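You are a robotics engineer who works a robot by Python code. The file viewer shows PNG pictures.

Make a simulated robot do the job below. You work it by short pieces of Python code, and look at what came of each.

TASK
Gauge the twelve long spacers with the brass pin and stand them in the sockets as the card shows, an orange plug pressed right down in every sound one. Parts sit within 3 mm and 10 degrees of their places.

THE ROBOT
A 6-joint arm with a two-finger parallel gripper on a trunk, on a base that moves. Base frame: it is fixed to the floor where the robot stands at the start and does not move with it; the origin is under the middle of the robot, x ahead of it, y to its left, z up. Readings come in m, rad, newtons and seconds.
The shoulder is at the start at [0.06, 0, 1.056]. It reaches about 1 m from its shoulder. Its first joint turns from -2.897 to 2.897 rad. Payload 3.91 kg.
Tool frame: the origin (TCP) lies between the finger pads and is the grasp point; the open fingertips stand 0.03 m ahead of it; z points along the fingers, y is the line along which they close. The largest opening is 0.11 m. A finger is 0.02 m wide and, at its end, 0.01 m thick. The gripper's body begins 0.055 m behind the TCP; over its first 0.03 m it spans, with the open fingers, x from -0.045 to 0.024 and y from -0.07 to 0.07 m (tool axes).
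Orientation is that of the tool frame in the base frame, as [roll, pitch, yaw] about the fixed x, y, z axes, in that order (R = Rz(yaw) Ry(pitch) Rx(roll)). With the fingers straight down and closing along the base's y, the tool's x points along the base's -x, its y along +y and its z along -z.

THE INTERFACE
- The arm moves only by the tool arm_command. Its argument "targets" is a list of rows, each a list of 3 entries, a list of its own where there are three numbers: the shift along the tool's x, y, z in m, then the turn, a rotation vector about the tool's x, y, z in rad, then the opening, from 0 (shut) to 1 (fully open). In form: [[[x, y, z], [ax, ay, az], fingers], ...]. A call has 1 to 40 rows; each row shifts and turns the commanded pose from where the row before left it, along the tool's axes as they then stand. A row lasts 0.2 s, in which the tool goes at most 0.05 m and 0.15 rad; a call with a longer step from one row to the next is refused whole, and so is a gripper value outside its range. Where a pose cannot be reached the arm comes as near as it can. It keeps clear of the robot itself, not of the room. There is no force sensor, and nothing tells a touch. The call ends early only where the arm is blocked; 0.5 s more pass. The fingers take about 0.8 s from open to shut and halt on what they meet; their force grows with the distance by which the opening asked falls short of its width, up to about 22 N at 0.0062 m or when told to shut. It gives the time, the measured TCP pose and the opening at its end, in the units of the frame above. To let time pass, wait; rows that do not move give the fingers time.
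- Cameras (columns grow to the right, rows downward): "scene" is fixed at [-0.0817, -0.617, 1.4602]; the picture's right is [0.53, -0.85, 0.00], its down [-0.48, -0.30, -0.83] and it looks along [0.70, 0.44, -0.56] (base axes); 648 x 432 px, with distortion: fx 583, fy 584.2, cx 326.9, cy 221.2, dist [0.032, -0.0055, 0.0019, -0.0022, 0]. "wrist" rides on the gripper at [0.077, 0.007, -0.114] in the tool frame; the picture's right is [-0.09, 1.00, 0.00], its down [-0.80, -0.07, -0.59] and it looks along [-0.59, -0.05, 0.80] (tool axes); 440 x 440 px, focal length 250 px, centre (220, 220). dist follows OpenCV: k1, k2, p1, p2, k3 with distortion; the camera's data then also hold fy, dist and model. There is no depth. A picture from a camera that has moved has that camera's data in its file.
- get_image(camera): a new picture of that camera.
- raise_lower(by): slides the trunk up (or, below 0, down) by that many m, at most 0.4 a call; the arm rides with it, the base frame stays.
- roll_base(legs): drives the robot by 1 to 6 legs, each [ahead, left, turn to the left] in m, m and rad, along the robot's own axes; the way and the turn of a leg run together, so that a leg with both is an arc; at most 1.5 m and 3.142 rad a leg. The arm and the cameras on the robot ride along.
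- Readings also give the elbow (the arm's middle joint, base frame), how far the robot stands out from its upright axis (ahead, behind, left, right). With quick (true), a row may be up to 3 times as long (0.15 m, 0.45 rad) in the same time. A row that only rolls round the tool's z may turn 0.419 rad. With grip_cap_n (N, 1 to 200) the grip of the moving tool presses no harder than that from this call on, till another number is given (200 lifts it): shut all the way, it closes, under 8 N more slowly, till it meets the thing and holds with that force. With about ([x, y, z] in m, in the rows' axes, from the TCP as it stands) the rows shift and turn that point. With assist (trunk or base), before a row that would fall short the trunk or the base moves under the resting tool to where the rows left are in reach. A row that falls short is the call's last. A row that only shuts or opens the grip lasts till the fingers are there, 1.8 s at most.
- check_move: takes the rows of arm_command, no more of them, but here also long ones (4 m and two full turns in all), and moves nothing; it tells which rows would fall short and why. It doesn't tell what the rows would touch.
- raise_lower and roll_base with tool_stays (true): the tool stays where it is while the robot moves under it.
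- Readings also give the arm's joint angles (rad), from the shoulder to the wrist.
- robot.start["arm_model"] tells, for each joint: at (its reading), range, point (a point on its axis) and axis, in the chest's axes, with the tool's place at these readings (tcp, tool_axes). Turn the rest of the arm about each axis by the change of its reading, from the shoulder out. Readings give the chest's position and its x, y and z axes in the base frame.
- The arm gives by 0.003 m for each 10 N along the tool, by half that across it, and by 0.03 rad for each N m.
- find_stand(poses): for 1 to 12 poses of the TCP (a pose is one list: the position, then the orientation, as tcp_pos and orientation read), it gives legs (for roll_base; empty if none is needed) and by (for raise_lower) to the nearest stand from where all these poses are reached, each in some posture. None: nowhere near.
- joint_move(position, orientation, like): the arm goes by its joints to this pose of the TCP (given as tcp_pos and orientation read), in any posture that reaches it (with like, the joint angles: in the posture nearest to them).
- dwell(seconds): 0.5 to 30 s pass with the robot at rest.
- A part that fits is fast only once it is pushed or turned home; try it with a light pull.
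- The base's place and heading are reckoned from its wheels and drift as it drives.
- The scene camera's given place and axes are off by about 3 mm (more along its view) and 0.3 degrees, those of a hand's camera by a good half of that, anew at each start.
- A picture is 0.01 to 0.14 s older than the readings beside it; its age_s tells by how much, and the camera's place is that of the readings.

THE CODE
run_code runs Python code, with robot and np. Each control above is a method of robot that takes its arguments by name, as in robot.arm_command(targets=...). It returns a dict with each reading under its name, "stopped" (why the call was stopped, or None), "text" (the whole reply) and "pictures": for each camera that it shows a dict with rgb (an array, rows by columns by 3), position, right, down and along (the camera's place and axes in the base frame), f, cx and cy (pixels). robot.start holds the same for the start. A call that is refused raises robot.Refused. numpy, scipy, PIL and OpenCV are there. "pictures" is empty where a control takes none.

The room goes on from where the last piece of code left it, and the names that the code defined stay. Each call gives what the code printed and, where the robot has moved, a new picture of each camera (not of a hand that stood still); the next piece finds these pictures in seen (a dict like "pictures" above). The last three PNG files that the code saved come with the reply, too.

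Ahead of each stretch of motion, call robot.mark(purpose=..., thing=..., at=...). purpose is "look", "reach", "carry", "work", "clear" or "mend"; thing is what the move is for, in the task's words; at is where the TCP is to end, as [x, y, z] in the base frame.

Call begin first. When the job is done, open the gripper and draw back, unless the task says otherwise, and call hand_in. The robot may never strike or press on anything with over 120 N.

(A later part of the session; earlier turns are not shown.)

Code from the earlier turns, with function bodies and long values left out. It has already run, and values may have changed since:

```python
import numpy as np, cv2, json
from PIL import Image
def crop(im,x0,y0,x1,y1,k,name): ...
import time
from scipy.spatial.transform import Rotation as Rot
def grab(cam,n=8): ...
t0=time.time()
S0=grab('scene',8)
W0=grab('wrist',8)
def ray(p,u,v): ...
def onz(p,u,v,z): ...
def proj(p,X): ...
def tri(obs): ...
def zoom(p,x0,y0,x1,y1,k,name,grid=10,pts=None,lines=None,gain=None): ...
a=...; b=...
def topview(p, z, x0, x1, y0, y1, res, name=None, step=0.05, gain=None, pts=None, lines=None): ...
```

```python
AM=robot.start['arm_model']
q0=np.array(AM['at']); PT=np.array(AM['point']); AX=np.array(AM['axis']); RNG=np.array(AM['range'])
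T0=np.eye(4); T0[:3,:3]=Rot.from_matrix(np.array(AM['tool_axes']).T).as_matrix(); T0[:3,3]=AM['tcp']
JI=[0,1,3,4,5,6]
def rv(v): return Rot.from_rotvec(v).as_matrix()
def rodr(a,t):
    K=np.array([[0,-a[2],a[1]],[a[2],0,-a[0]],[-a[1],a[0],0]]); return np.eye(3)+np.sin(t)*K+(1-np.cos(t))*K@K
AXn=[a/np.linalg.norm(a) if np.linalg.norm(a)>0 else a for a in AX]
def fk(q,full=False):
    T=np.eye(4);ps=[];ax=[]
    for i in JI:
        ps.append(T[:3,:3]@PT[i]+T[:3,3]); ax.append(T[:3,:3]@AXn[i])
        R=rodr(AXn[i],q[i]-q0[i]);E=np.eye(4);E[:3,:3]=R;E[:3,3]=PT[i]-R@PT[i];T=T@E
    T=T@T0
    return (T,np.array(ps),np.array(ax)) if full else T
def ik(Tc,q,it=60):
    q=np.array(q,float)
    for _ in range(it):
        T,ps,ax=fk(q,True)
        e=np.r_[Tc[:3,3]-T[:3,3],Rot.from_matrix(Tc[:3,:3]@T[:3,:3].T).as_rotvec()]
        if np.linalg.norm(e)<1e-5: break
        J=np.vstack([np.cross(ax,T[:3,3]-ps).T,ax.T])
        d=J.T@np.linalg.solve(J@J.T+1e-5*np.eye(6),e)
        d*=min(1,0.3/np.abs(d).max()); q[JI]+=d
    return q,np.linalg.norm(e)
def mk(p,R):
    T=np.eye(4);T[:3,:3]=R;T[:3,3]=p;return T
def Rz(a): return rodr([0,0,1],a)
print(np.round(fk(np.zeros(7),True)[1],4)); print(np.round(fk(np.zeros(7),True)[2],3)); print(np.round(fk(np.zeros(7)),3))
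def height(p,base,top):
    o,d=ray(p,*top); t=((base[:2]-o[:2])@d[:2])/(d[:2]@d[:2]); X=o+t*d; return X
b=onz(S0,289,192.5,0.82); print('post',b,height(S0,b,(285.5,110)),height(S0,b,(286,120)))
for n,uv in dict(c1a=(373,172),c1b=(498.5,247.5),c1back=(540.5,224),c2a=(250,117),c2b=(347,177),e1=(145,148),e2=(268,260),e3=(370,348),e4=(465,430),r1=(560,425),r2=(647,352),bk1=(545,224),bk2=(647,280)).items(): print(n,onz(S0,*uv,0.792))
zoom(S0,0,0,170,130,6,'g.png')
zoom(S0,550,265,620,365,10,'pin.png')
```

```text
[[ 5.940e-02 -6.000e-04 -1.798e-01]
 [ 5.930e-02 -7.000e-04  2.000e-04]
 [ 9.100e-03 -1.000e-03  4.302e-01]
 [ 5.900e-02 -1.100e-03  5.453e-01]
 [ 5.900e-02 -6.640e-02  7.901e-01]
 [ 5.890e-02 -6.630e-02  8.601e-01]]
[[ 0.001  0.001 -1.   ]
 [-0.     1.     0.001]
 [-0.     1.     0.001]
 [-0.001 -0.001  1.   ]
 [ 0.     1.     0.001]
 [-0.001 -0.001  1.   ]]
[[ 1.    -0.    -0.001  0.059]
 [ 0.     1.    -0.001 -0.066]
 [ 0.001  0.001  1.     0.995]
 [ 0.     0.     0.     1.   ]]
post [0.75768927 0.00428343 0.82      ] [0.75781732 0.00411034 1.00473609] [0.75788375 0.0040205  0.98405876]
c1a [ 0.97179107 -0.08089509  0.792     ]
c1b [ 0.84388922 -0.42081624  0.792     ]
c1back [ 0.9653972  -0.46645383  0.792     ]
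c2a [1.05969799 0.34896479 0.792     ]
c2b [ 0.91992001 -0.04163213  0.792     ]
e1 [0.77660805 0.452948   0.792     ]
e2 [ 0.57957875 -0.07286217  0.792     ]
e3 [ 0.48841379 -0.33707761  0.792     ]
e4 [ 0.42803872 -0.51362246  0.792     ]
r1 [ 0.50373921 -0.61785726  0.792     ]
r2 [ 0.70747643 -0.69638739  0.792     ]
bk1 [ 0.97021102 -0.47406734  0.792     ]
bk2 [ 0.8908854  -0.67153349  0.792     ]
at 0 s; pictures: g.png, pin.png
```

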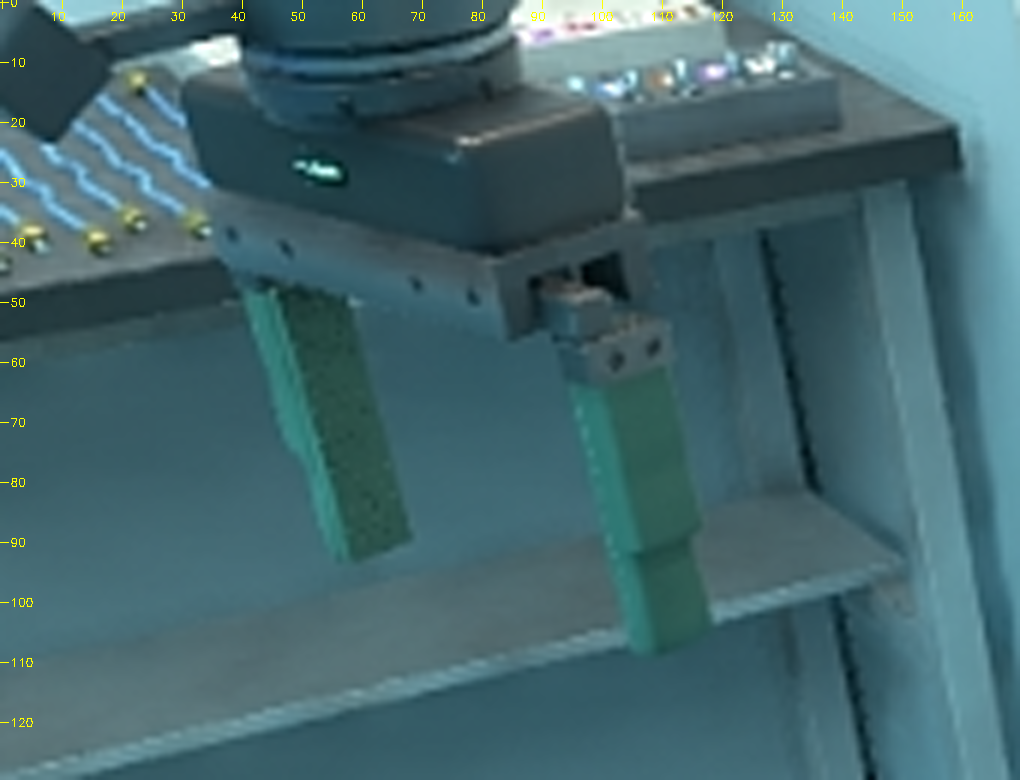

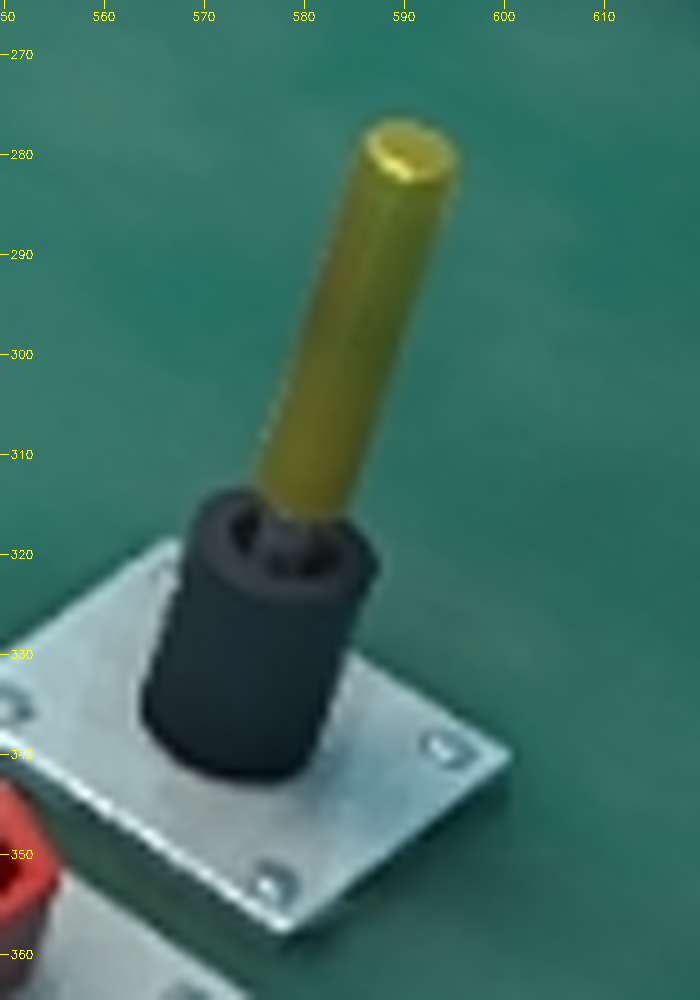

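```python
BA=np.radians(-19.83); U=np.array([np.cos(BA),np.sin(BA),0]); V=np.array([-np.sin(BA),np.cos(BA),0]); Z=np.array([0,0,1.])
def t2(c,r): return np.array([0.95-r*.0004,0.05-c*.0004,0.804])
raw={1:((425,440),(537,510)),2:((540,605),(420,540)),3:((457,730),(350,645)),4:((318,770),(440,832)),5:((668,535),(792,588)),6:((680,675),(555,615)),
7:((636,782),(527,705)),8:((515,805),(617,890)),9:((930,645),(812,590)),10:((852,740),(730,680)),11:((692,780),(808,838)),12:((795,925),(672,868))}
SP={}
for k,(m,s_) in raw.items():
    m=t2(*m);s_=t2(*s_);a=(m-s_)/np.linalg.norm(m-s_);SP[k]=(m,a)
    print(k,np.round(m,3),np.round([m@U,m@V],3),round(np.degrees(np.arctan2(a@V,a@U)),1),round(np.linalg.norm(m-s_),4))
def t3(c,r): return np.array([0.85-r*.0004,-0.27-c*.0004,0.83])
SK0=[t3(*q) for q in [(376,522),(484,561),(591,602),(741,657),(335,632),(443,672),(551,712),(700,765),(296,738),(402,778),(511,818),(660,874)]]
for s_ in SK0: print(np.round([s_@U,s_@V],4))
def Rlean(d,tilt,cam_low):
    # hand body leans toward horizontal direction d by tilt
    z=-(d*np.sin(tilt)+Z*np.cos(tilt)); x=d*np.cos(tilt)-Z*np.sin(tilt)
    if not cam_low: x=-x
    return np.stack([x,np.cross(z,x),z],1)
def bdir(deg): return U*np.cos(np.radians(deg))+V*np.sin(np.radians(deg))
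def segd(p1,q1,p2,q2):
    t=np.linspace(0,1,25)[:,None]; P=p1+t*(q1-p1); d=q2-p2
    s=np.clip((P-p2)@d/(d@d),0,1)[:,None]; return np.linalg.norm(P-(p2+s*d),axis=1).min()
POST=(np.array([0.758,0.004,0.8]),np.array([0.758,0.004,1.005]))
def solve(Tw,Ch,seed=None):
    Tc=np.linalg.inv(Ch)@Tw
    az=np.arctan2(Tc[1,3],Tc[0,3]-0.06); xd=Tc[:3,0]
    yaw=np.arctan2(Tc[1,1],Tc[0,1])-np.pi/2-az; yaw=(yaw+np.pi)%(2*np.pi)-np.pi
    if seed is None: seed=[-az,0.5,0,1.5,0,1.1,-yaw]
    return ik(Tc,seed)
def armclear(q,Ch):
    T,ps,ax=fk(q,True); W=lambda p:Ch[:3,:3]@p+Ch[:3,3]
    wc=ps[3]+ax[3]*((ps[4]-ps[3])@ax[3])
    Tw=Ch@T; tp=lambda p:Tw[:3,:3]@np.array(p)+Tw[:3,3]
    return [segd(W(ps[3]),W(wc),*POST)-0.055, segd(W(ps[4]),tp([0,0,-.1]),*POST)-0.05, segd(tp([0,-.05,-.08]),tp([0,.05,-.08]),*POST)-0.04, segd(tp([.08,.007,-.12]),tp([.085,.007,-.125]),*POST)-0.028]
def chest(ub,vb,hd,dz=0): return mk(ub*U+vb*V+Z*(1.0574+dz),Rz(hd))
np.set_printoptions(precision=3,suppress=True,linewidth=170)
for ub,vb in [(0.2,-0.1),(0.2,-0.25)]:
    Ch=chest(ub,vb,BA); print('stand',ub,vb)
    for k,(m,a) in SP.items():
        for al in ([45] if a@V<0 else [45,30,20,10,0]):
            R=Rlean(a,np.radians(al),True); P=m-0.016*a
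            q,e=solve(mk(P-0.03*R[:,2],R),Ch); print(k,al,q,round(e,4),np.array(armclear(q,Ch)))
    for i in (0,3,8,11):
        for d in (120,-120,180):
          for tl in (45,70):
            R=Rlean(bdir(d),np.radians(tl),False); P=SK0[i]+Z*0.014
            q,e=solve(mk(P-0.03*R[:,2],R),Ch); print('sock',i,d,tl,q,round(e,4))
```

```text
2.782] 0.0 [0.072 0.021 0.048 0.032]
4 20 [-0.814  0.954  0.     1.628 -0.269  0.864  2.715] 0.0 [0.076 0.042 0.065 0.032]
4 10 [-0.765  0.9    0.     1.703 -0.174  0.683  2.604] 0.0 [0.087 0.073 0.083 0.039]
4 0 [-0.708  0.861  0.     1.758 -0.     0.523  2.403] 0.0 [0.099 0.106 0.102 0.054]
5 45 [-0.611  1.195  0.     1.289 -0.619  1.276  2.615] 0.0 [-0.015  0.041  0.111  0.066]
5 30 [-0.55   1.089  0.     1.383 -0.494  1.046  2.511] 0.0 [0.024 0.079 0.134 0.079]
5 20 [-0.501  1.032  0.     1.432 -0.378  0.905  2.398] 0.0 [0.053 0.113 0.151 0.092]
5 10 [-0.443  0.988  0.     1.465 -0.217  0.786  2.233] 0.0 [0.086 0.151 0.17  0.111]
5 0 [-0.377  0.959  0.     1.478 -0.     0.705  2.006] 0.0 [0.122 0.188 0.189 0.133]
6 45 [-0.001  1.002  0.     1.563  1.137  0.886 -2.366] 0.0 [0.307 0.265 0.259 0.357]
7 45 [ 0.021  0.961  0.     1.753  1.375  0.773 -2.528] 0.0 [0.316 0.267 0.262 0.359]
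8 45 [-0.73   1.118  0.     1.472 -0.355  1.293  2.881] 0.0 [0.02  0.006 0.104 0.025]
8 30 [-0.685  0.997  0.     1.612 -0.306  1.015  2.831] 0.0 [0.051 0.055 0.127 0.044]
8 20 [-0.646  0.929  0.     1.701 -0.257  0.825  2.77 ] 0.0 [0.078 0.093 0.145 0.062]
8 10 [-0.598  0.875  0.     1.78  -0.172  0.636  2.664] 0.0 [0.108 0.134 0.163 0.084]
8 0 [-0.541  0.837  0.     1.838 -0.     0.467  2.461] 0.0 [0.135 0.172 0.182 0.109]
9 45 [ 0.162  1.055  0.     1.394  0.962  1.033 -2.306] 0.0 [0.39  0.357 0.346 0.447]
10 45 [ 0.152  1.01   0.     1.547  1.039  0.96  -2.402] 0.0 [0.379 0.338 0.332 0.43 ]
11 45 [-0.632  1.09   0.     1.609 -0.611  1.124  2.786] 0.0 [0.059 0.06  0.158 0.078]
11 30 [-0.563  0.982  0.     1.705 -0.53   0.878  2.68 ] 0.0 [0.092 0.109 0.181 0.097]
11 20 [-0.505  0.924  0.     1.755 -0.435  0.721  2.559] 0.0 [0.117 0.147 0.198 0.115]
11 10 [-0.439  0.88   0.     1.786 -0.27   0.587  2.361] 0.0 [0.143 0.187 0.217 0.138]
11 0 [-0.362  0.852  0.     1.787 -0.001  0.503  2.051] 0.0 [0.169 0.226 0.236 0.163]
12 45 [ 0.2    0.969  0.     1.745  1.091  0.913 -2.594] 0.0 [0.392 0.35  0.343 0.443]
sock 0 120 45 [-0.141  0.922  0.     1.989 -1.715  0.725 -0.326] 0.0
sock 0 120 70 [-0.252  1.137  0.     1.976 -1.832  1.214 -0.031] 0.0
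sock 0 -120 45 [0.432 0.925 0.    1.53  1.056 0.942 0.895] 0.0
sock 0 -120 70 [0.586 1.122 0.    1.458 1.328 1.309 0.583] 0.0
sock 0 180 45 [ 0.038  0.873  0.     2.068 -0.048 -0.585  3.154] 0.0
sock 0 180 70 [ 0.493  1.15   0.     2.052  2.658  1.274 -0.03 ] 0.0
sock 3 120 45 [ 0.306  0.924  0.     1.956 -2.161  0.613 -0.311] 0.0
sock 3 120 70 [ 0.228  1.136  0.     1.985 -2.316  1.207 -0.018] 0.0
sock 3 -120 45 [0.676 1.031 0.    1.256 0.858 1.177 0.94 ] 0.0
sock 3 -120 70 [0.799 1.214 0.    1.135 1.133 1.512 0.757] 0.0
sock 3 180 45 [0.662 0.866 0.    1.702 1.763 0.458 0.852] 0.0
sock 3 180 70 [0.834 1.097 0.    1.795 2.219 1.061 0.211] 0.0
sock 8 120 45 [-0.141  0.881  0.     2.242 -1.935  0.779 -0.026] 0.0
sock 8 120 70 [-0.328  1.152  0.     2.212 -1.838  1.273  0.227] 0.0
sock 8 -120 45 [0.538 0.861 0.    1.757 1.096 0.918 0.682] 0.0
sock 8 -120 70 [0.707 1.092 0.    1.665 1.269 1.314 0.392] 0.0
sock 8 180 45 [0.55  0.862 0.    2.206 2.55  0.722 0.057] 0.0
sock 8 180 70 [ 0.693  1.289  0.     2.235  2.497  1.522 -0.242] 0.0
sock 11 120 45 [ 0.437  0.881  0.     2.184 -2.482  0.724 -0.068] 0.0
sock 11 120 70 [ 0.321  1.17   0.     2.217 -2.456  1.409  0.163] 0.0
sock 11 -120 45 [0.793 0.956 0.    1.468 0.843 1.149 0.768] 0.0
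sock 11 -120 70 [0.919 1.159 0.    1.331 1.051 1.518 0.594] 0.0
sock 11 180 45 [0.85  0.828 0.    1.902 1.837 0.583 0.577] 0.0
sock 11 180 70 [1.042 1.114 0.    1.945 2.072 1.181 0.076] 0.0
stand 0.2 -0.25
1 45 [-0.87   1.587  0.     0.28  -0.369  1.972  2.632] 0.0 [-0.039  0.029  0.006  0.072]
1 30 [-0.842  1.382  0.     0.617 -0.25   1.607  2.675] 0.0 [-0.049  0.029  0.025  0.064]
1 20 [-0.816  1.279  0.     0.787 -0.18   1.381  2.661] 0.0 [-0.031  0.038  0.041  0.059]
1 10 [-0.787  1.195  0.     0.933 -0.102  1.164  2.618] 0.0 [-0.003  0.06   0.058  0.058]
1 0 [-0.752  1.128  0.     1.057  0.     0.957  2.536] 0.0 [0.032 0.088 0.076 0.063]
2 45 [-0.431  1.029  0.     1.441  1.343  0.652 -2.11 ] 0.0 [0.238 0.202 0.195 0.293]
3 45 [-0.496  0.981  0.     1.634  1.758  0.512 -2.368] 0.0 [0.237 0.195 0.191 0.288]
4 45 [-1.044  1.311  0.     0.923 -0.282  1.649  2.826] 0.0 [0.079 0.017 0.025 0.035]
4 30 [-1.015  1.171  0.     1.117 -0.216  1.342  2.811] 0.0 [0.073 0.021 0.048 0.032]
4 20 [-0.989  1.09   0.     1.24  -0.167  1.133  2.78 ] 0.0 [0.079 0.042 0.065 0.032]
4 10 [-0.959  1.022  0.     1.354 -0.102  0.924  2.722] 0.0 [0.093 0.073 0.083 0.039]
4 0 [-0.923  0.968  0.     1.454  0.     0.72   2.618] 0.0 [0.112 0.106 0.102 0.054]
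5 45 [-0.798  1.337  0.     0.893 -0.482  1.561  2.596] 0.0 [-0.015  0.041  0.111  0.066]
5 30 [-0.753  1.21   0.     1.049 -0.366  1.299  2.556] 0.0 [0.025 0.079 0.134 0.079]
5 20 [-0.715  1.138  0.     1.141 -0.275  1.127  2.495] 0.0 [0.057 0.113 0.151 0.092]
5 10 [-0.67   1.08   0.     1.22  -0.158  0.965  2.397] 0.0 [0.092 0.151 0.17  0.111]
5 0 [-0.618  1.036  0.     1.282 -0.     0.825  2.247] 0.0 [0.127 0.188 0.189 0.133]
6 45 [-0.311  1.012  0.     1.506  1.295  0.738 -2.222] 0.0 [0.303 0.265 0.259 0.357]
7 45 [-0.331  0.969  0.     1.69   1.613  0.624 -2.425] 0.0 [0.312 0.267 0.262 0.359]
8 45 [-0.911  1.245  0.     1.08  -0.218  1.578  2.916] 0.0 [0.021 0.006 0.104 0.025]
8 30 [-0.886  1.11   0.     1.266 -0.173  1.27   2.9  ] 0.0 [0.054 0.055 0.127 0.044]
8 20 [-0.865  1.031  0.     1.386 -0.138  1.058  2.872] 0.0 [0.085 0.093 0.145 0.062]
8 10 [-0.839  0.965  0.     1.5   -0.087  0.841  2.822] 0.0 [0.119 0.134 0.163 0.084]
8 0 [-0.807  0.914  0.     1.602  0.     0.626  2.727] 0.0 [0.152 0.172 0.182 0.109]
9 45 [-0.125  1.041  0.     1.421  1.127  0.87  -2.207] 0.0 [0.397 0.357 0.346 0.447]
10 45 [-0.16   1.     0.     1.558  1.243  0.803 -2.311] 0.0 [0.379 0.338 0.332 0.43 ]
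11 45 [-0.847  1.191  0.     1.266 -0.422  1.39   2.766] 0.0 [0.058 0.06  0.158 0.078]
11 30 [-0.8    1.071  0.     1.405 -0.344  1.121  2.711] 0.0 [0.094 0.109 0.181 0.097]
11 20 [-0.76   1.003  0.     1.49  -0.274  0.94   2.643] 0.0 [0.123 0.147 0.198 0.115]
11 10 [-0.712  0.948  0.     1.564 -0.17   0.767  2.531] 0.0 [0.153 0.187 0.217 0.138]
11 0 [-0.656  0.908  0.     1.619 -0.     0.615  2.344] 0.0 [0.182 0.226 0.236 0.163]
12 45 [-0.158  0.96   0.     1.761  1.381  0.773 -2.538] 0.0 [0.391 0.35  0.343 0.443]
sock 0 120 45 [-0.541  0.962  0.     1.832 -1.227  0.85  -0.472] 0.0
sock 0 120 70 [-0.638  1.162  0.     1.782 -1.388  1.251 -0.208] 0.0
sock 0 -120 45 [0.133 0.878 0.    1.663 1.305 0.744 0.882] 0.0
sock 0 -120 70 [0.314 1.091 0.    1.647 1.62  1.168 0.432] 0.0
sock 0 180 45 [-0.387  0.851  0.     1.963  0.599 -0.494 -3.402] 0.0
sock 0 180 70 [-0.479  1.152  0.     2.057  0.469 -1.281 -3.11 ] 0.0
sock 3 120 45 [-0.124  0.921  0.     1.995 -1.736  0.722 -0.319] 0.0
sock 3 120 70 [-0.235  1.137  0.     1.983 -1.851  1.216 -0.023] 0.0
sock 3 -120 45 [0.443 0.927 0.    1.526 1.048 0.949 0.894] 0.0
sock 3 -120 70 [0.597 1.123 0.    1.451 1.318 1.316 0.587] 0.0
sock 3 180 45 [ 0.056  0.873  0.     2.072 -0.071 -0.589  3.16 ] 0.0
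sock 3 180 70 [ 0.512  1.149  0.     2.047  2.639  1.269 -0.029] 0.0
sock 8 120 45 [-0.66   0.904  0.     2.07  -1.275  0.822 -0.229] 0.0
sock 8 120 70 [-0.797  1.137  0.     1.988 -1.291  1.227 -0.018] 0.0
sock 8 -120 45 [0.2   0.825 0.    1.91  1.461 0.74  0.59 ] 0.0
sock 8 -120 70 [0.405 1.096 0.    1.875 1.626 1.206 0.181] 0.0
sock 8 180 45 [-0.54   0.863  0.     2.21   0.58  -0.727 -3.195] 0.0
sock 8 180 70 [-0.682  1.293  0.     2.239  0.635 -1.532 -2.9  ] 0.0
sock 11 120 45 [-0.119  0.881  0.     2.248 -1.962  0.781 -0.018] 0.0
sock 11 120 70 [-0.309  1.154  0.     2.221 -1.86   1.28   0.237] 0.0
sock 11 -120 45 [0.551 0.862 0.    1.753 1.085 0.925 0.681] 0.0
sock 11 -120 70 [0.718 1.092 0.    1.659 1.258 1.32  0.396] 0.0
sock 11 180 45 [0.57  0.86  0.    2.202 2.525 0.719 0.064] 0.0
sock 11 180 70 [ 0.718  1.285  0.     2.23   2.475  1.51  -0.243] 0.0
at 0 s; pictures: none, as the robot has not moved
```

```python
robot.mark(purpose="reach",thing="long spacers on the tray",at=[0.632,-0.118,1.124])
r=robot.roll_base(legs=[[0.152,-0.118,-0.346]])
print(r['text'])
LAST=r
```

```text
t: 2.0
tcp_pos: [0.6296, -0.121, 1.1224]
orientation: [-3.141, -0.003, 2.794]
width: 0.1101
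joint angles: [-0.59, 0.375, 0.0, 1.471, 0.0, 1.295, 0.59]
elbow: [0.288, -0.1375, 1.4751]
trunk travel left (down, up): [-0.471, 0.069]
robot x, y, heading: [0.1243, -0.1429, -0.35]
stands out: [0.515, 0.28, 0.3, 0.28]
chest position: [0.1272, -0.1432, 1.0563]
chest axes: [[0.9402, -0.3405, -0.0007], [0.3405, 0.9402, -0.0006], [0.0008, 0.0004, 1.0]]
at 2 s; pictures: scene, wrist
```

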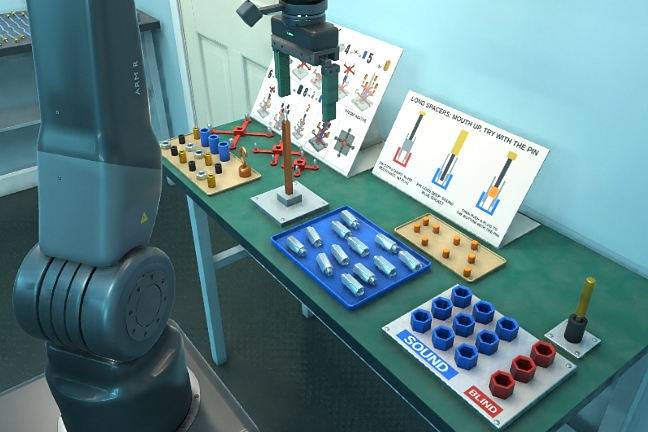

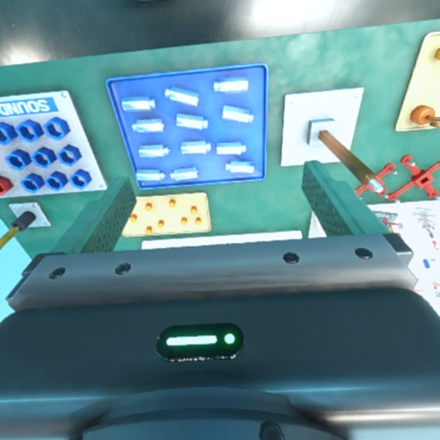

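```python
S1=grab('scene',5); W1=grab('wrist',5)
def pose(r): return mk(np.array(r['tcp_pos']),Rot.from_euler('xyz',r['orientation']).as_matrix())
print(LAST['tcp_pos'],LAST['orientation'],W1['position'],W1['right'],W1['down'],W1['along'])
Tm=pose(LAST)
def tp(T,p): return np.atleast_2d(p)@T[:3,:3].T+T[:3,3]
def boxl(x0,x1,y0,y1,z0,z1):
    L=[[(x0,y0,z),(x1,y0,z),(x1,y1,z),(x0,y1,z),(x0,y0,z)] for z in (z0,z1)]
    return L+[[(x,y,z0),(x,y,z1)] for x in (x0,x1) for y in (y0,y1)]
L=boxl(-.01,.01,.055,.065,0,.03)+boxl(-.01,.01,-.065,-.055,0,.03)+boxl(-.045,.024,-.07,.07,-.085,-.055)
zoom(S1,225,0,365,135,8,'g.png',pts=proj(S1,W1['position']),lines=[proj(S1,tp(Tm,l)) for l in L],gain=0.7)
zoom(W1,95,55,280,245,6,'w.png',gain=1.5)
zoom(W1,0,80,120,250,7,'w2.png',gain=1.5)
```

```text
[0.6296, -0.121, 1.1224] [-3.141, -0.003, 2.794] [ 0.559 -0.089  1.236] [ 0.423  0.906 -0.002] [ 0.73  -0.34   0.593] [ 0.536 -0.252 -0.805]
at 2 s; pictures: g.png, w.png, w2.png
```

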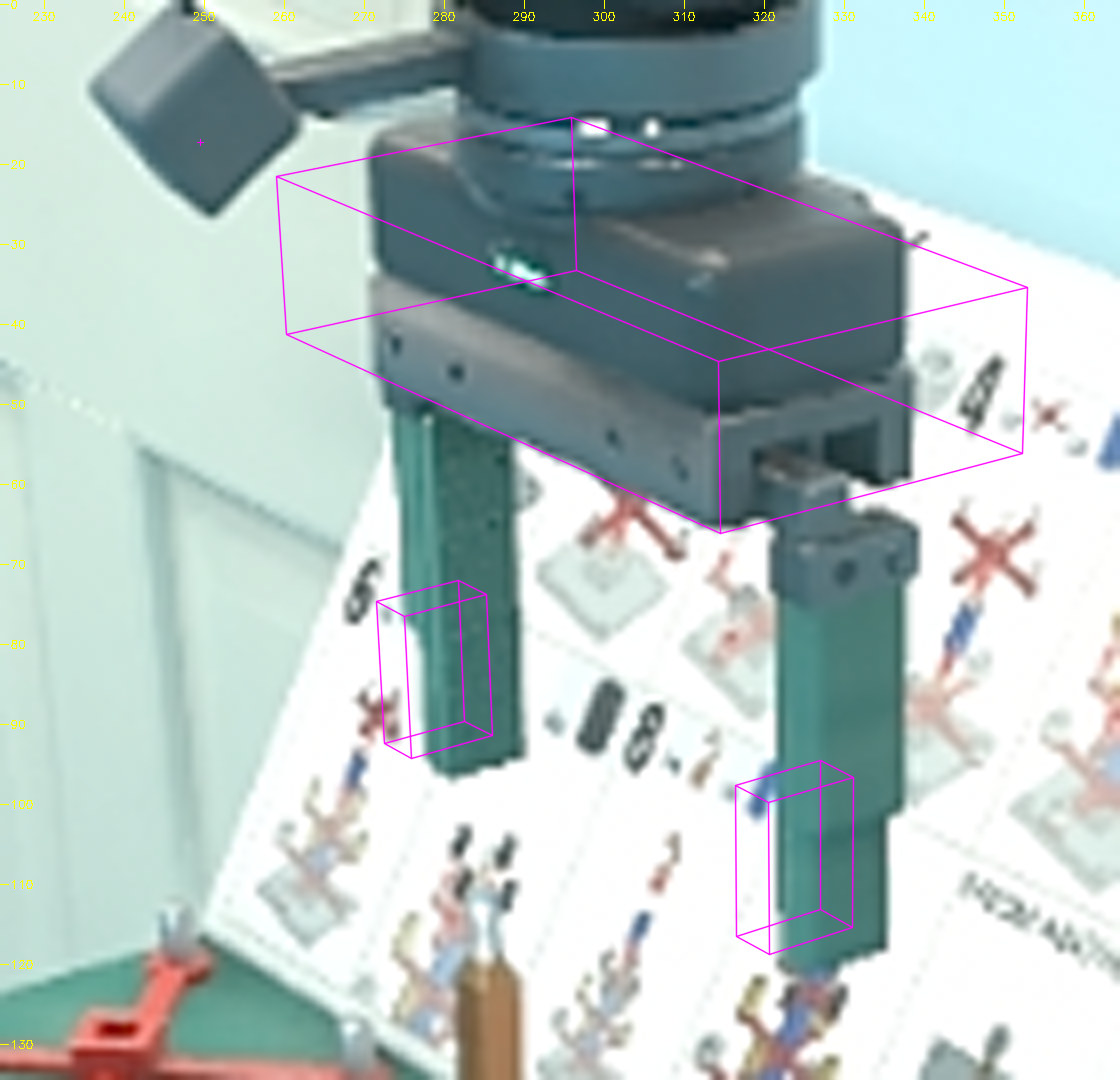

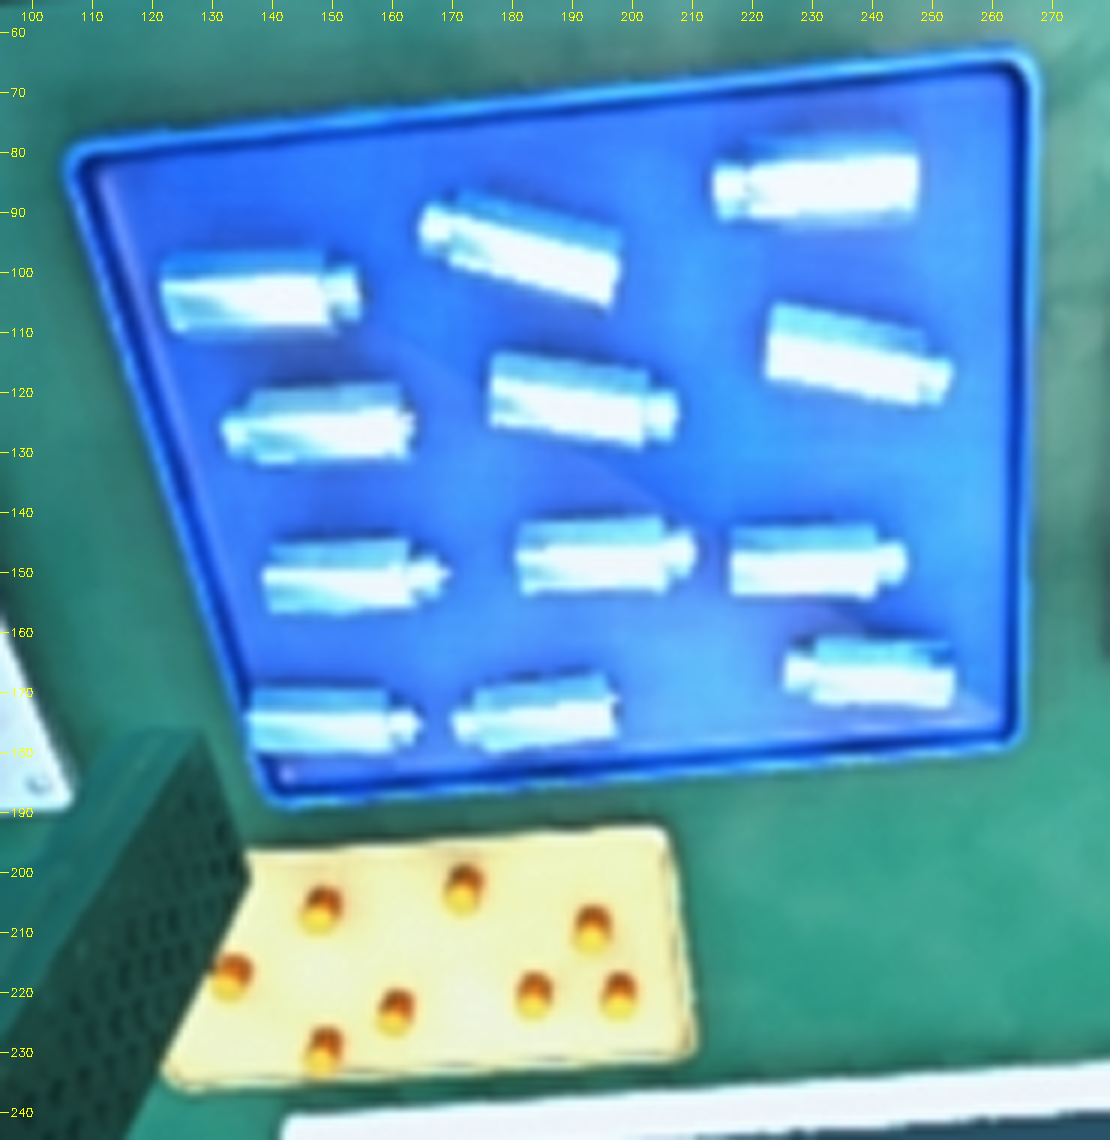

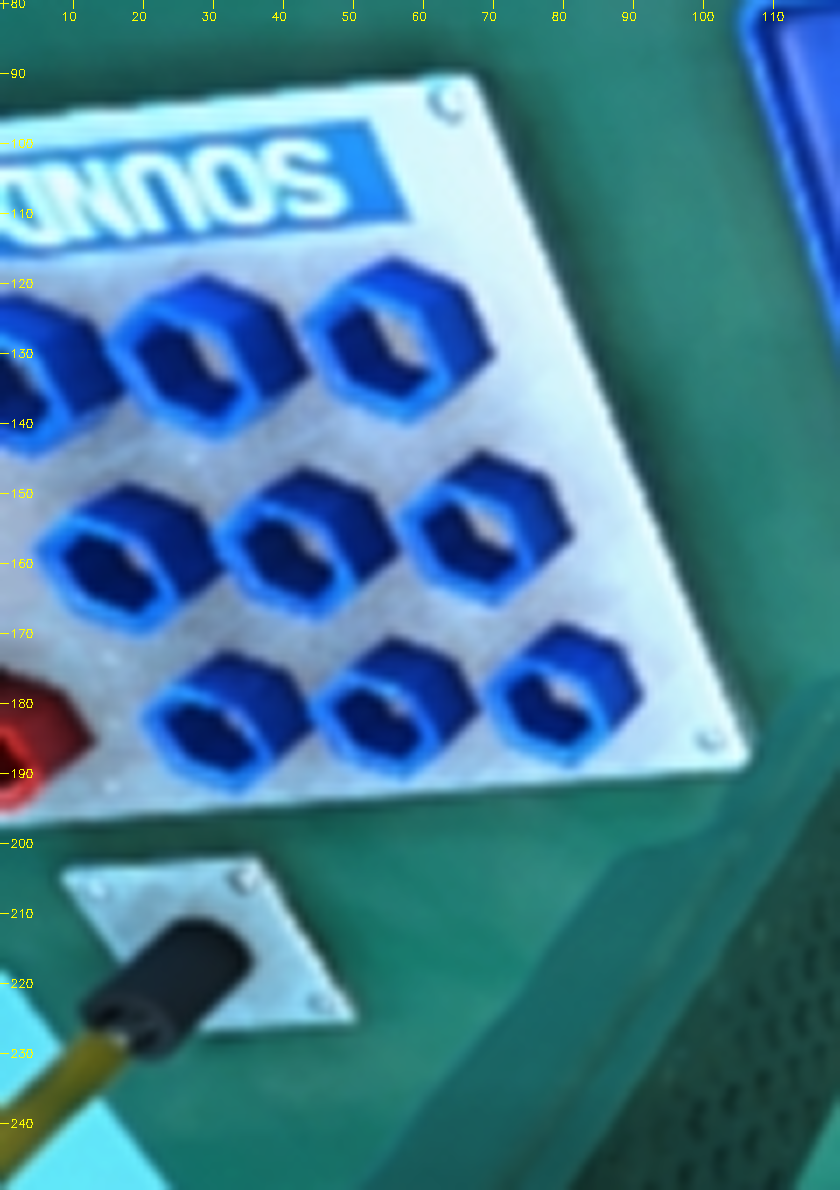

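```python
def campose(p): 
    M=np.stack([p['right'],p['down'],p['along']],1); return mk(np.array(p['position']),Rot.from_matrix(M).as_matrix())
Cs=[np.linalg.inv(pose(r_))@campose(p_) for r_,p_ in ((robot.start,W0),(LAST,W1))]
np.set_printoptions(precision=4)
for C in Cs: print(C[:3])
CN=mk(np.mean([C[:3,3] for C in Cs],0),Rot.from_matrix([C[:3,:3] for C in Cs]).mean().as_matrix())
def cam(T,rgb=None,C=None):
    M=T@(CN if C is None else C)
    return dict(position=M[:3,3],right=M[:3,0],down=M[:3,1],along=M[:3,2],f=250.1,cx=220.,cy=220.,rgb=rgb)
pc=cam(np.eye(4),W1['rgb'])
Lf=boxl(-.01,.01,.055,.065,-0.03,.03)+boxl(-.01,.01,-.065,-.055,-0.03,.03)
print(proj(pc,[[.01,-.055,.03],[-.01,-.055,.03],[.01,.055,.03],[-.01,.055,.03]]))
pc0=cam(np.eye(4),W0['rgb'])
a=zoom(pc0,80,160,150,260,9,None,lines=[proj(pc,np.array(l)) for l in Lf]); b=zoom(pc0,290,145,360,245,9,None,lines=[proj(pc,np.array(l)) for l in Lf])
Image.fromarray(np.hstack([a,b])).save('f.png')
a=zoom(pc0,105,165,145,215,15,None,grid=5); b=zoom(pc0,295,150,335,200,15,None,grid=5)
Image.fromarray(np.hstack([a,b])).save('f2.png')
```

```text
[[-0.0876 -0.8007 -0.5926  0.0776]
 [ 0.9962 -0.0688 -0.0544  0.0077]
 [ 0.0028 -0.5951  0.8036 -0.1139]]
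[[-0.0889 -0.8006 -0.5925  0.0778]
 [ 0.996  -0.0709 -0.0537  0.006 ]
 [ 0.001  -0.595   0.8038 -0.1138]]
[[133.0024 177.4859]
 [141.6174 203.863 ]
 [308.5718 163.2914]
 [304.8855 191.6382]]
at 2 s; pictures: f.png, f2.png
```

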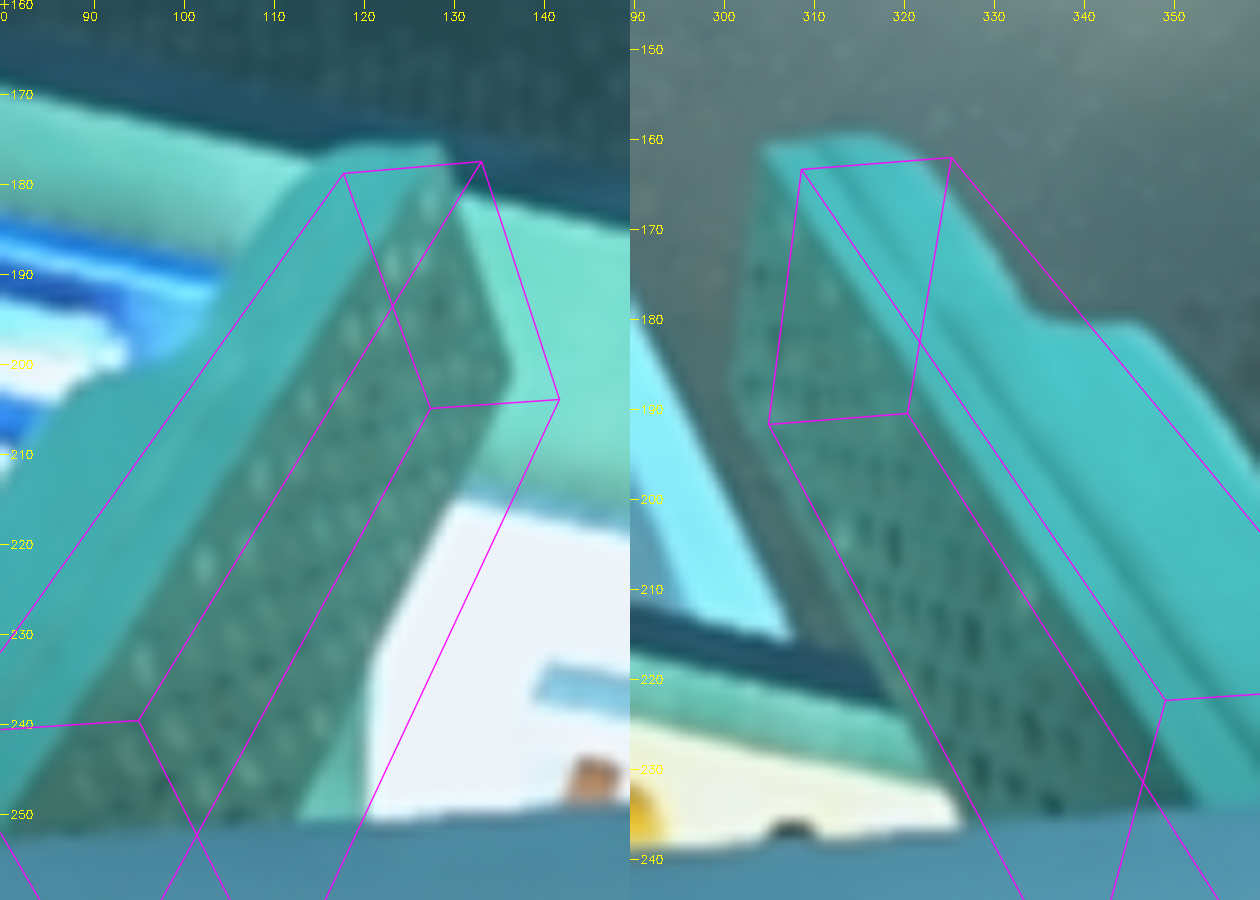

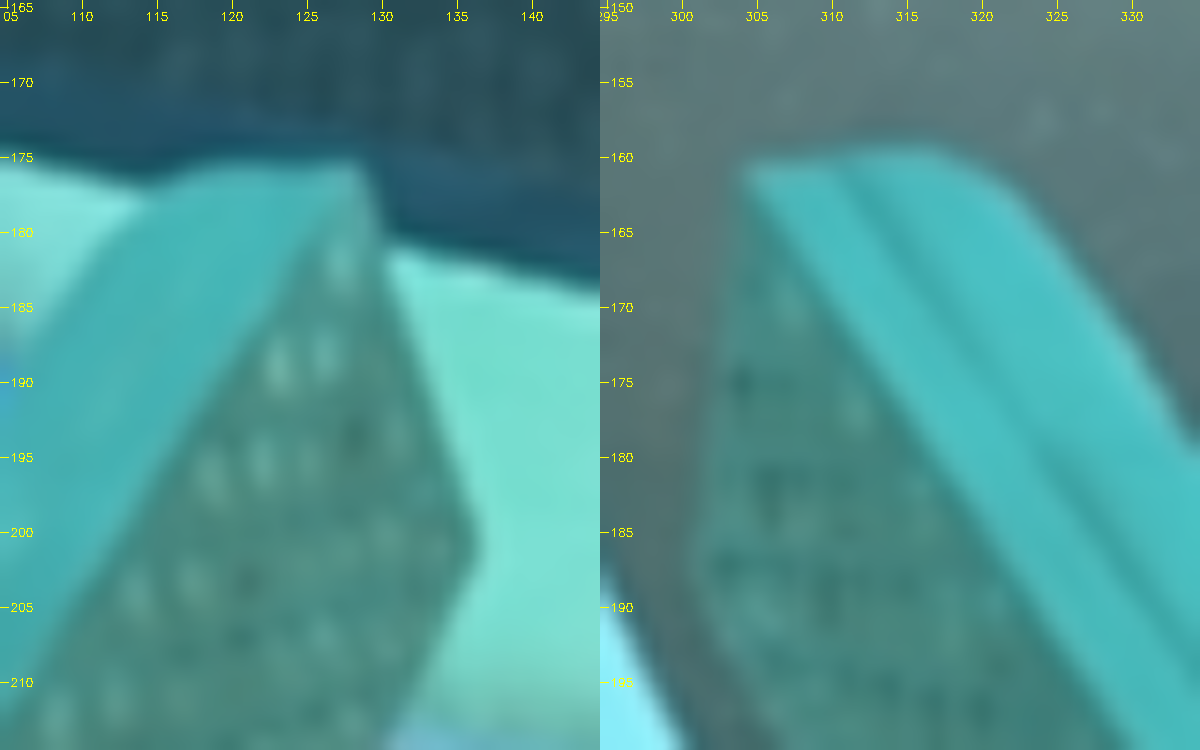

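```python
from scipy.optimize import least_squares
from scipy.ndimage import map_coordinates, gaussian_filter1d
def se3(x): return mk(np.array(x[:3],float),rv(np.array(x[3:6],float)))
def edgefind(img,uv,nrm,rad,w=None,sign=0,tang=1.0):
    # img float HxWx3; returns subpixel offsets along nrm and strength
    s=np.arange(-rad-1,rad+1.01,0.25); tn=np.stack([-nrm[:,1],nrm[:,0]],1)
    prof=0
    for t in (-tang,0,tang):
        P=uv[:,None,:]+s[None,:,None]*nrm[:,None,:]+t*tn[:,None,:]
        prof=prof+np.stack([map_coordinates(img[...,c],[P[...,1],P[...,0]],order=1,mode='nearest') for c in range(3)],-1)/3
    g=gaussian_filter1d(prof,2.0,axis=1,order=1,mode='nearest')*4
    if w is None: m=np.linalg.norm(g,axis=2)
    else:
        m=g@np.array(w,float); m=np.abs(m) if sign==0 else m*sign
    mm=m[:,4:-4]; i=mm.argmax(1)+4; k=np.arange(len(uv))
    a,b,c=m[k,i-1],m[k,i],m[k,i+1]; den=a-2*b+c
    d=np.where(den<-1e-6,0.5*(a-c)/np.minimum(den,-1e-6),0)
    ok=(b>=a)&(b>=c)
    return s[i]+np.clip(d,-1,1)*0.25, np.where(ok,b,0)
def samp(a,b,n,m=0.12):
    a=np.array(a,float);b=np.array(b,float);t=np.linspace(m,1-m,n)[:,None]
    return a+t*(b-a), np.tile((b-a)/np.linalg.norm(b-a),(n,1))
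def normals(p,X,Tn):
    uv=proj(p,X); t=proj(p,X+1e-4*Tn)-uv; t/=np.linalg.norm(t,axis=1)[:,None]
    return uv,np.stack([t[:,1],-t[:,0]],1)
def finger_edges(w):
    E=[]
    for s_ in (-1,1):
        y=s_*w/2
        E+=[samp((.01,y,.03),(.01,y,-.03),14,.04),samp((-.01,y,.03),(-.01,y,-.012),10,.06),samp((.01,y,.03),(-.01,y,.03),8),samp((.01,y,.03),(.01,y+s_*.006,.03),3,.25)]
    return np.vstack([e[0] for e in E]),np.vstack([e[1] for e in E])
CN0=CN.copy(); CN0[:3,3]=[0.0774,0.0069,-0.1139]
cor=np.array([[.01,-.055,.03],[-.01,-.055,.03],[.01,.055,.03],[-.01,.055,.03]]); cuv=np.array([(128.5,175.3),(136.8,201.3),(304.0,160.5),(300.7,188.7)])
pri=np.array([.002]*3+[.004]*3)
x=least_squares(lambda x:np.r_[(proj(cam(np.eye(4),C=CN0@se3(x)),cor)-cuv).ravel()/.4,x/pri],np.zeros(6),x_scale=pri).x
print(x)
FX,FT=finger_edges(0.110); FOBS=[]
for it in range(2):
    pc=cam(np.eye(4),C=CN0@se3(x)); uv,n=normals(pc,FX,FT); FOBS=[]
    for W in (W0,W1):
        o,st=edgefind(W['f32'],uv,n,1.5); k=st>5
        FOBS.append((FX[k],(uv+o[:,None]*n)[k],n[k]))
    def f(x):
        pc=cam(np.eye(4),C=CN0@se3(x))
        return np.r_[np.concatenate([((proj(pc,X)-q)*n).sum(1) for X,q,n in FOBS])/.6,x/pri]
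    sol=least_squares(f,x,x_scale=pri,loss='soft_l1'); x=sol.x
    print(x,np.std(sol.fun[:-6])*.6,len(sol.fun), np.sqrt(np.diag(np.linalg.inv(sol.jac.T@sol.jac))))
XC=x.copy(); CN=CN0@se3(x); print(CN)
pc=cam(np.eye(4),W0['rgb'])
a=zoom(pc,80,160,150,260,9,None,lines=[proj(pc,np.array(l)) for l in Lf]); b=zoom(pc,290,145,360,245,9,None,lines=[proj(pc,np.array(l)) for l in Lf])
Image.fromarray(np.hstack([a,b])).save('f.png')
```

```text
[ 0.0024  0.0012  0.0002 -0.0011  0.0018  0.0017]
[ 0.0015  0.0002  0.0002 -0.0062  0.0074  0.0031] 0.48856997071930874 144 [0.0005 0.0005 0.0002 0.003  0.0028 0.0013]
[ 0.0015  0.0002  0.0002 -0.0065  0.0076  0.0032] 0.4698889403451808 143 [0.0005 0.0005 0.0002 0.003  0.0028 0.0013]
[[-0.0863 -0.7965 -0.5984  0.077 ]
 [ 0.9963 -0.0727 -0.0469  0.0083]
 [-0.0061 -0.6002  0.7998 -0.1138]
 [ 0.      0.      0.      1.    ]]
at 2 s; pictures: f.png
```

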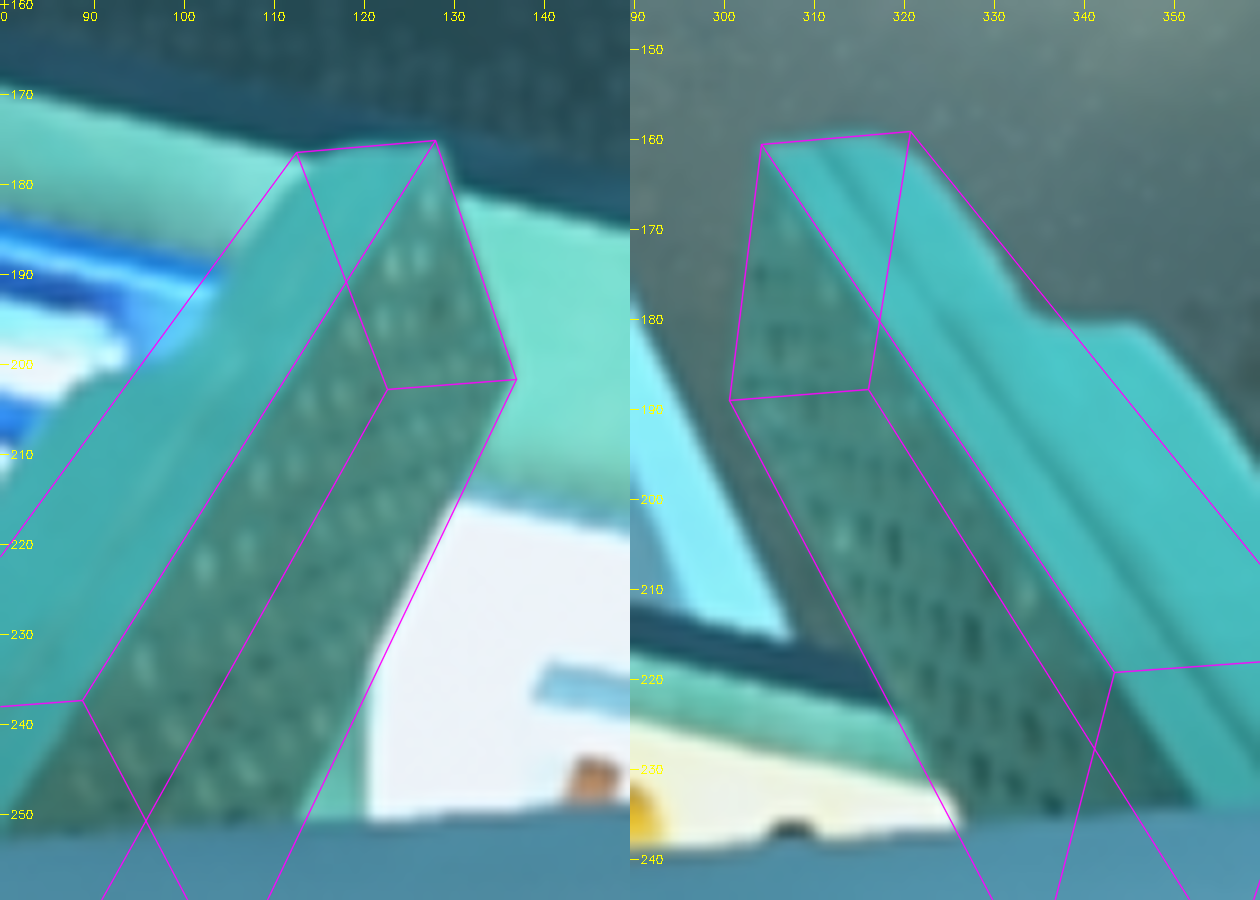

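```python
np.set_printoptions(precision=4)
R0=Rz(-0.3476)@np.diag([-1.,1,-1]); TC=mk(np.array([0.6296,-0.121,1.1228]),R0)
V1=cam(TC,W1['rgb']); V1['f32']=W1['f32']; V1['T']=TC.copy()
zoom(W1,270,75,400,200,7,'a.png',gain=1.5)
PP={'plNL':((381.6,327.2),(67.5,90.3)),'plFL':((457.6,283.8),(107,189)),'pbNL':((543.6,334.6),(36.5,202.3)),'pbNR':((578,357.8),(8.5,204.3)),'pbFL':((566.5,318.3),(50.8,225)),
'snd1':((403.7,328.8),(52.5,96.8)),'snd2':((395.5,335),(58.3,111)),
'plug1':((425.4,217.7),(198,222.3)),'plug2':((416.7,224.3),(193.3,211)),'plug3':((435.8,225.2),(183.7,222.4)),'plug4':((424.5,238.2),(171.7,204)),'plug5':((456.3,237.2),(160.5,224.8)),'plug6':((445.7,250),(147.8,207.6)),'plug7':((474,241.7),(148.2,231)),'plug8':((471.3,255.2),(133,219)),
'sk8':((420.8,315.3),(53.5,130.5)),'sk4':((441.5,303.8),(66.3,157.7)),'sk0':((461,292.6),(77.8,181)),'sk1':((483.5,308),(53,183)),'sk2':((507,324),(29,185)),'sk9':((443,334.5),(25.5,133)),'sk5':((463.5,321),(40.3,160)),'sk6':((487.3,338),(14.5,162)),
'post':((285.5,111),(381,189.5)),'rkNL':((250.3,197.7),(363.5,87.3)),'rkNR':((281,223.5),(285,94.3)),'rkFR':((328.5,203.3),(280.5,166))}
SC0=campose(S1)
def scam(x,p=S1):
    M=SC0@se3(x); d=dict(p); d.update(position=M[:3,3],right=M[:3,0],down=M[:3,1],along=M[:3,2]); return d
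gp=np.array([[.01,.055,.03],[-.01,.055,.03],[.01,-.055,.03]]); guv=np.array([(281,96.5),(290,93.8),(322,119.5)])
names=list(PP); X0=np.array([tri([(S1,*PP[n][0]),(V1,*PP[n][1])])[0] for n in names])
ps=np.array([.006]*3+[.007]*3)
def f(x):
    s_=scam(x[:6]); X=x[6:].reshape(-1,3)
    return np.r_[x[:6]/ps,(proj(s_,X)-[PP[n][0] for n in names]).ravel()/.5,(proj(V1,X)-[PP[n][1] for n in names]).ravel()/.5,(proj(s_,tp(TC,gp))-guv).ravel()/.7]
sol=least_squares(f,np.r_[np.zeros(6),X0.ravel()],loss='soft_l1',x_scale=.003); XS=sol.x[:6]; print(XS,np.std(sol.fun))
for n,X in zip(names,sol.x[6:].reshape(-1,3)): print(n,X,np.array([X@U,X@V]))
SV=scam(XS)
def inplane(p,uv,P0,n):
    o,d=ray(p,*uv); return o+d*((P0-o)@n)/(d@n)
for n,b,t_ in (('c1R',(498.5,247.5),(549.5,149)),('c1L',(373,172),(409.5,89.5)),('c2R',(347,177),(403.5,48.5))):
    B=onz(SV,*b,0.792); X=inplane(SV,t_,B,V); print(n,B@U,B@V,X@U,X[2])
b=onz(SV,572.5,337,0.798); print('pin',b,height(SV,b,(590.5,279.5)),height(SV,b,(578,319)))
```

```text
[ 0.0026 -0.0057  0.0026 -0.0008 -0.0097 -0.0052] 2.5737078281772354
plNL [ 0.5275 -0.3285  0.8068] [ 0.6077 -0.1301]
plFL [ 0.6911 -0.3891  0.8064] [ 0.7821 -0.1316]
pbNL [ 0.6569 -0.546   0.8004] [ 0.8032 -0.2908]
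pbNR [ 0.6363 -0.6022  0.8009] [ 0.8028 -0.3506]
pbFL [ 0.7134 -0.5666  0.8002] [ 0.8633 -0.291 ]
snd1 [ 0.5341 -0.3609  0.815 ] [ 0.6249 -0.1583]
snd2 [ 0.5319 -0.3551  0.8014] [ 0.6208 -0.1536]
plug1 [ 0.8333 -0.262   0.816 ] [0.8728 0.0362]
plug2 [ 0.8037 -0.2573  0.8156] [0.8433 0.0306]
plug3 [ 0.821  -0.2898  0.8155] [0.8706 0.0059]
plug4 [ 0.771  -0.289   0.8145] [ 0.8233 -0.0103]
plug5 [ 0.8062 -0.3383  0.8148] [ 0.8731 -0.0447]
plug6 [ 0.7579 -0.3373  0.8149] [ 0.8274 -0.0602]
plug7 [ 0.8094 -0.3718  0.8155] [ 0.8875 -0.0752]
plug8 [ 0.769  -0.3823  0.8145] [ 0.8531 -0.0988]
sk8 [ 0.5629 -0.3782  0.83  ] [ 0.6578 -0.1648]
sk4 [ 0.6057 -0.3944  0.8292] [ 0.7036 -0.1656]
sk0 [ 0.6483 -0.41    0.8284] [ 0.7489 -0.1657]
sk1 [ 0.6324 -0.4537  0.8289] [ 0.7488 -0.2122]
sk2 [ 0.617  -0.4963  0.8295] [ 0.7488 -0.2576]
sk9 [ 0.5463 -0.4231  0.8275] [ 0.6575 -0.2126]
sk5 [ 0.5896 -0.4382  0.828 ] [ 0.7033 -0.2122]
sk6 [ 0.574  -0.4813  0.8288] [ 0.7032 -0.2581]
post [0.7534 0.013  1.0063] [0.7043 0.2678]
rkNL [0.7162 0.088  0.8058] [0.6439 0.3257]
rkNR [ 0.6742 -0.0247  0.806 ] [0.6426 0.2055]
rkFR [ 0.7869 -0.0657  0.8072] [0.7625 0.2052]
c1R 0.9379865785819359 -0.09646924823527016 1.0350050743564942 0.9709272431650174
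c1L 0.9390363287164414 0.26791413745455317 1.0368174075138383 0.9688046357389942
c2R 0.876618144415164 0.28675358429782283 1.0273922174001806 1.0576647143118818
pin [ 0.6793 -0.5849  0.798 ] [ 0.6793 -0.5839  0.9138] [ 0.6793 -0.5844  0.836 ]
at 2 s; pictures: a.png
```

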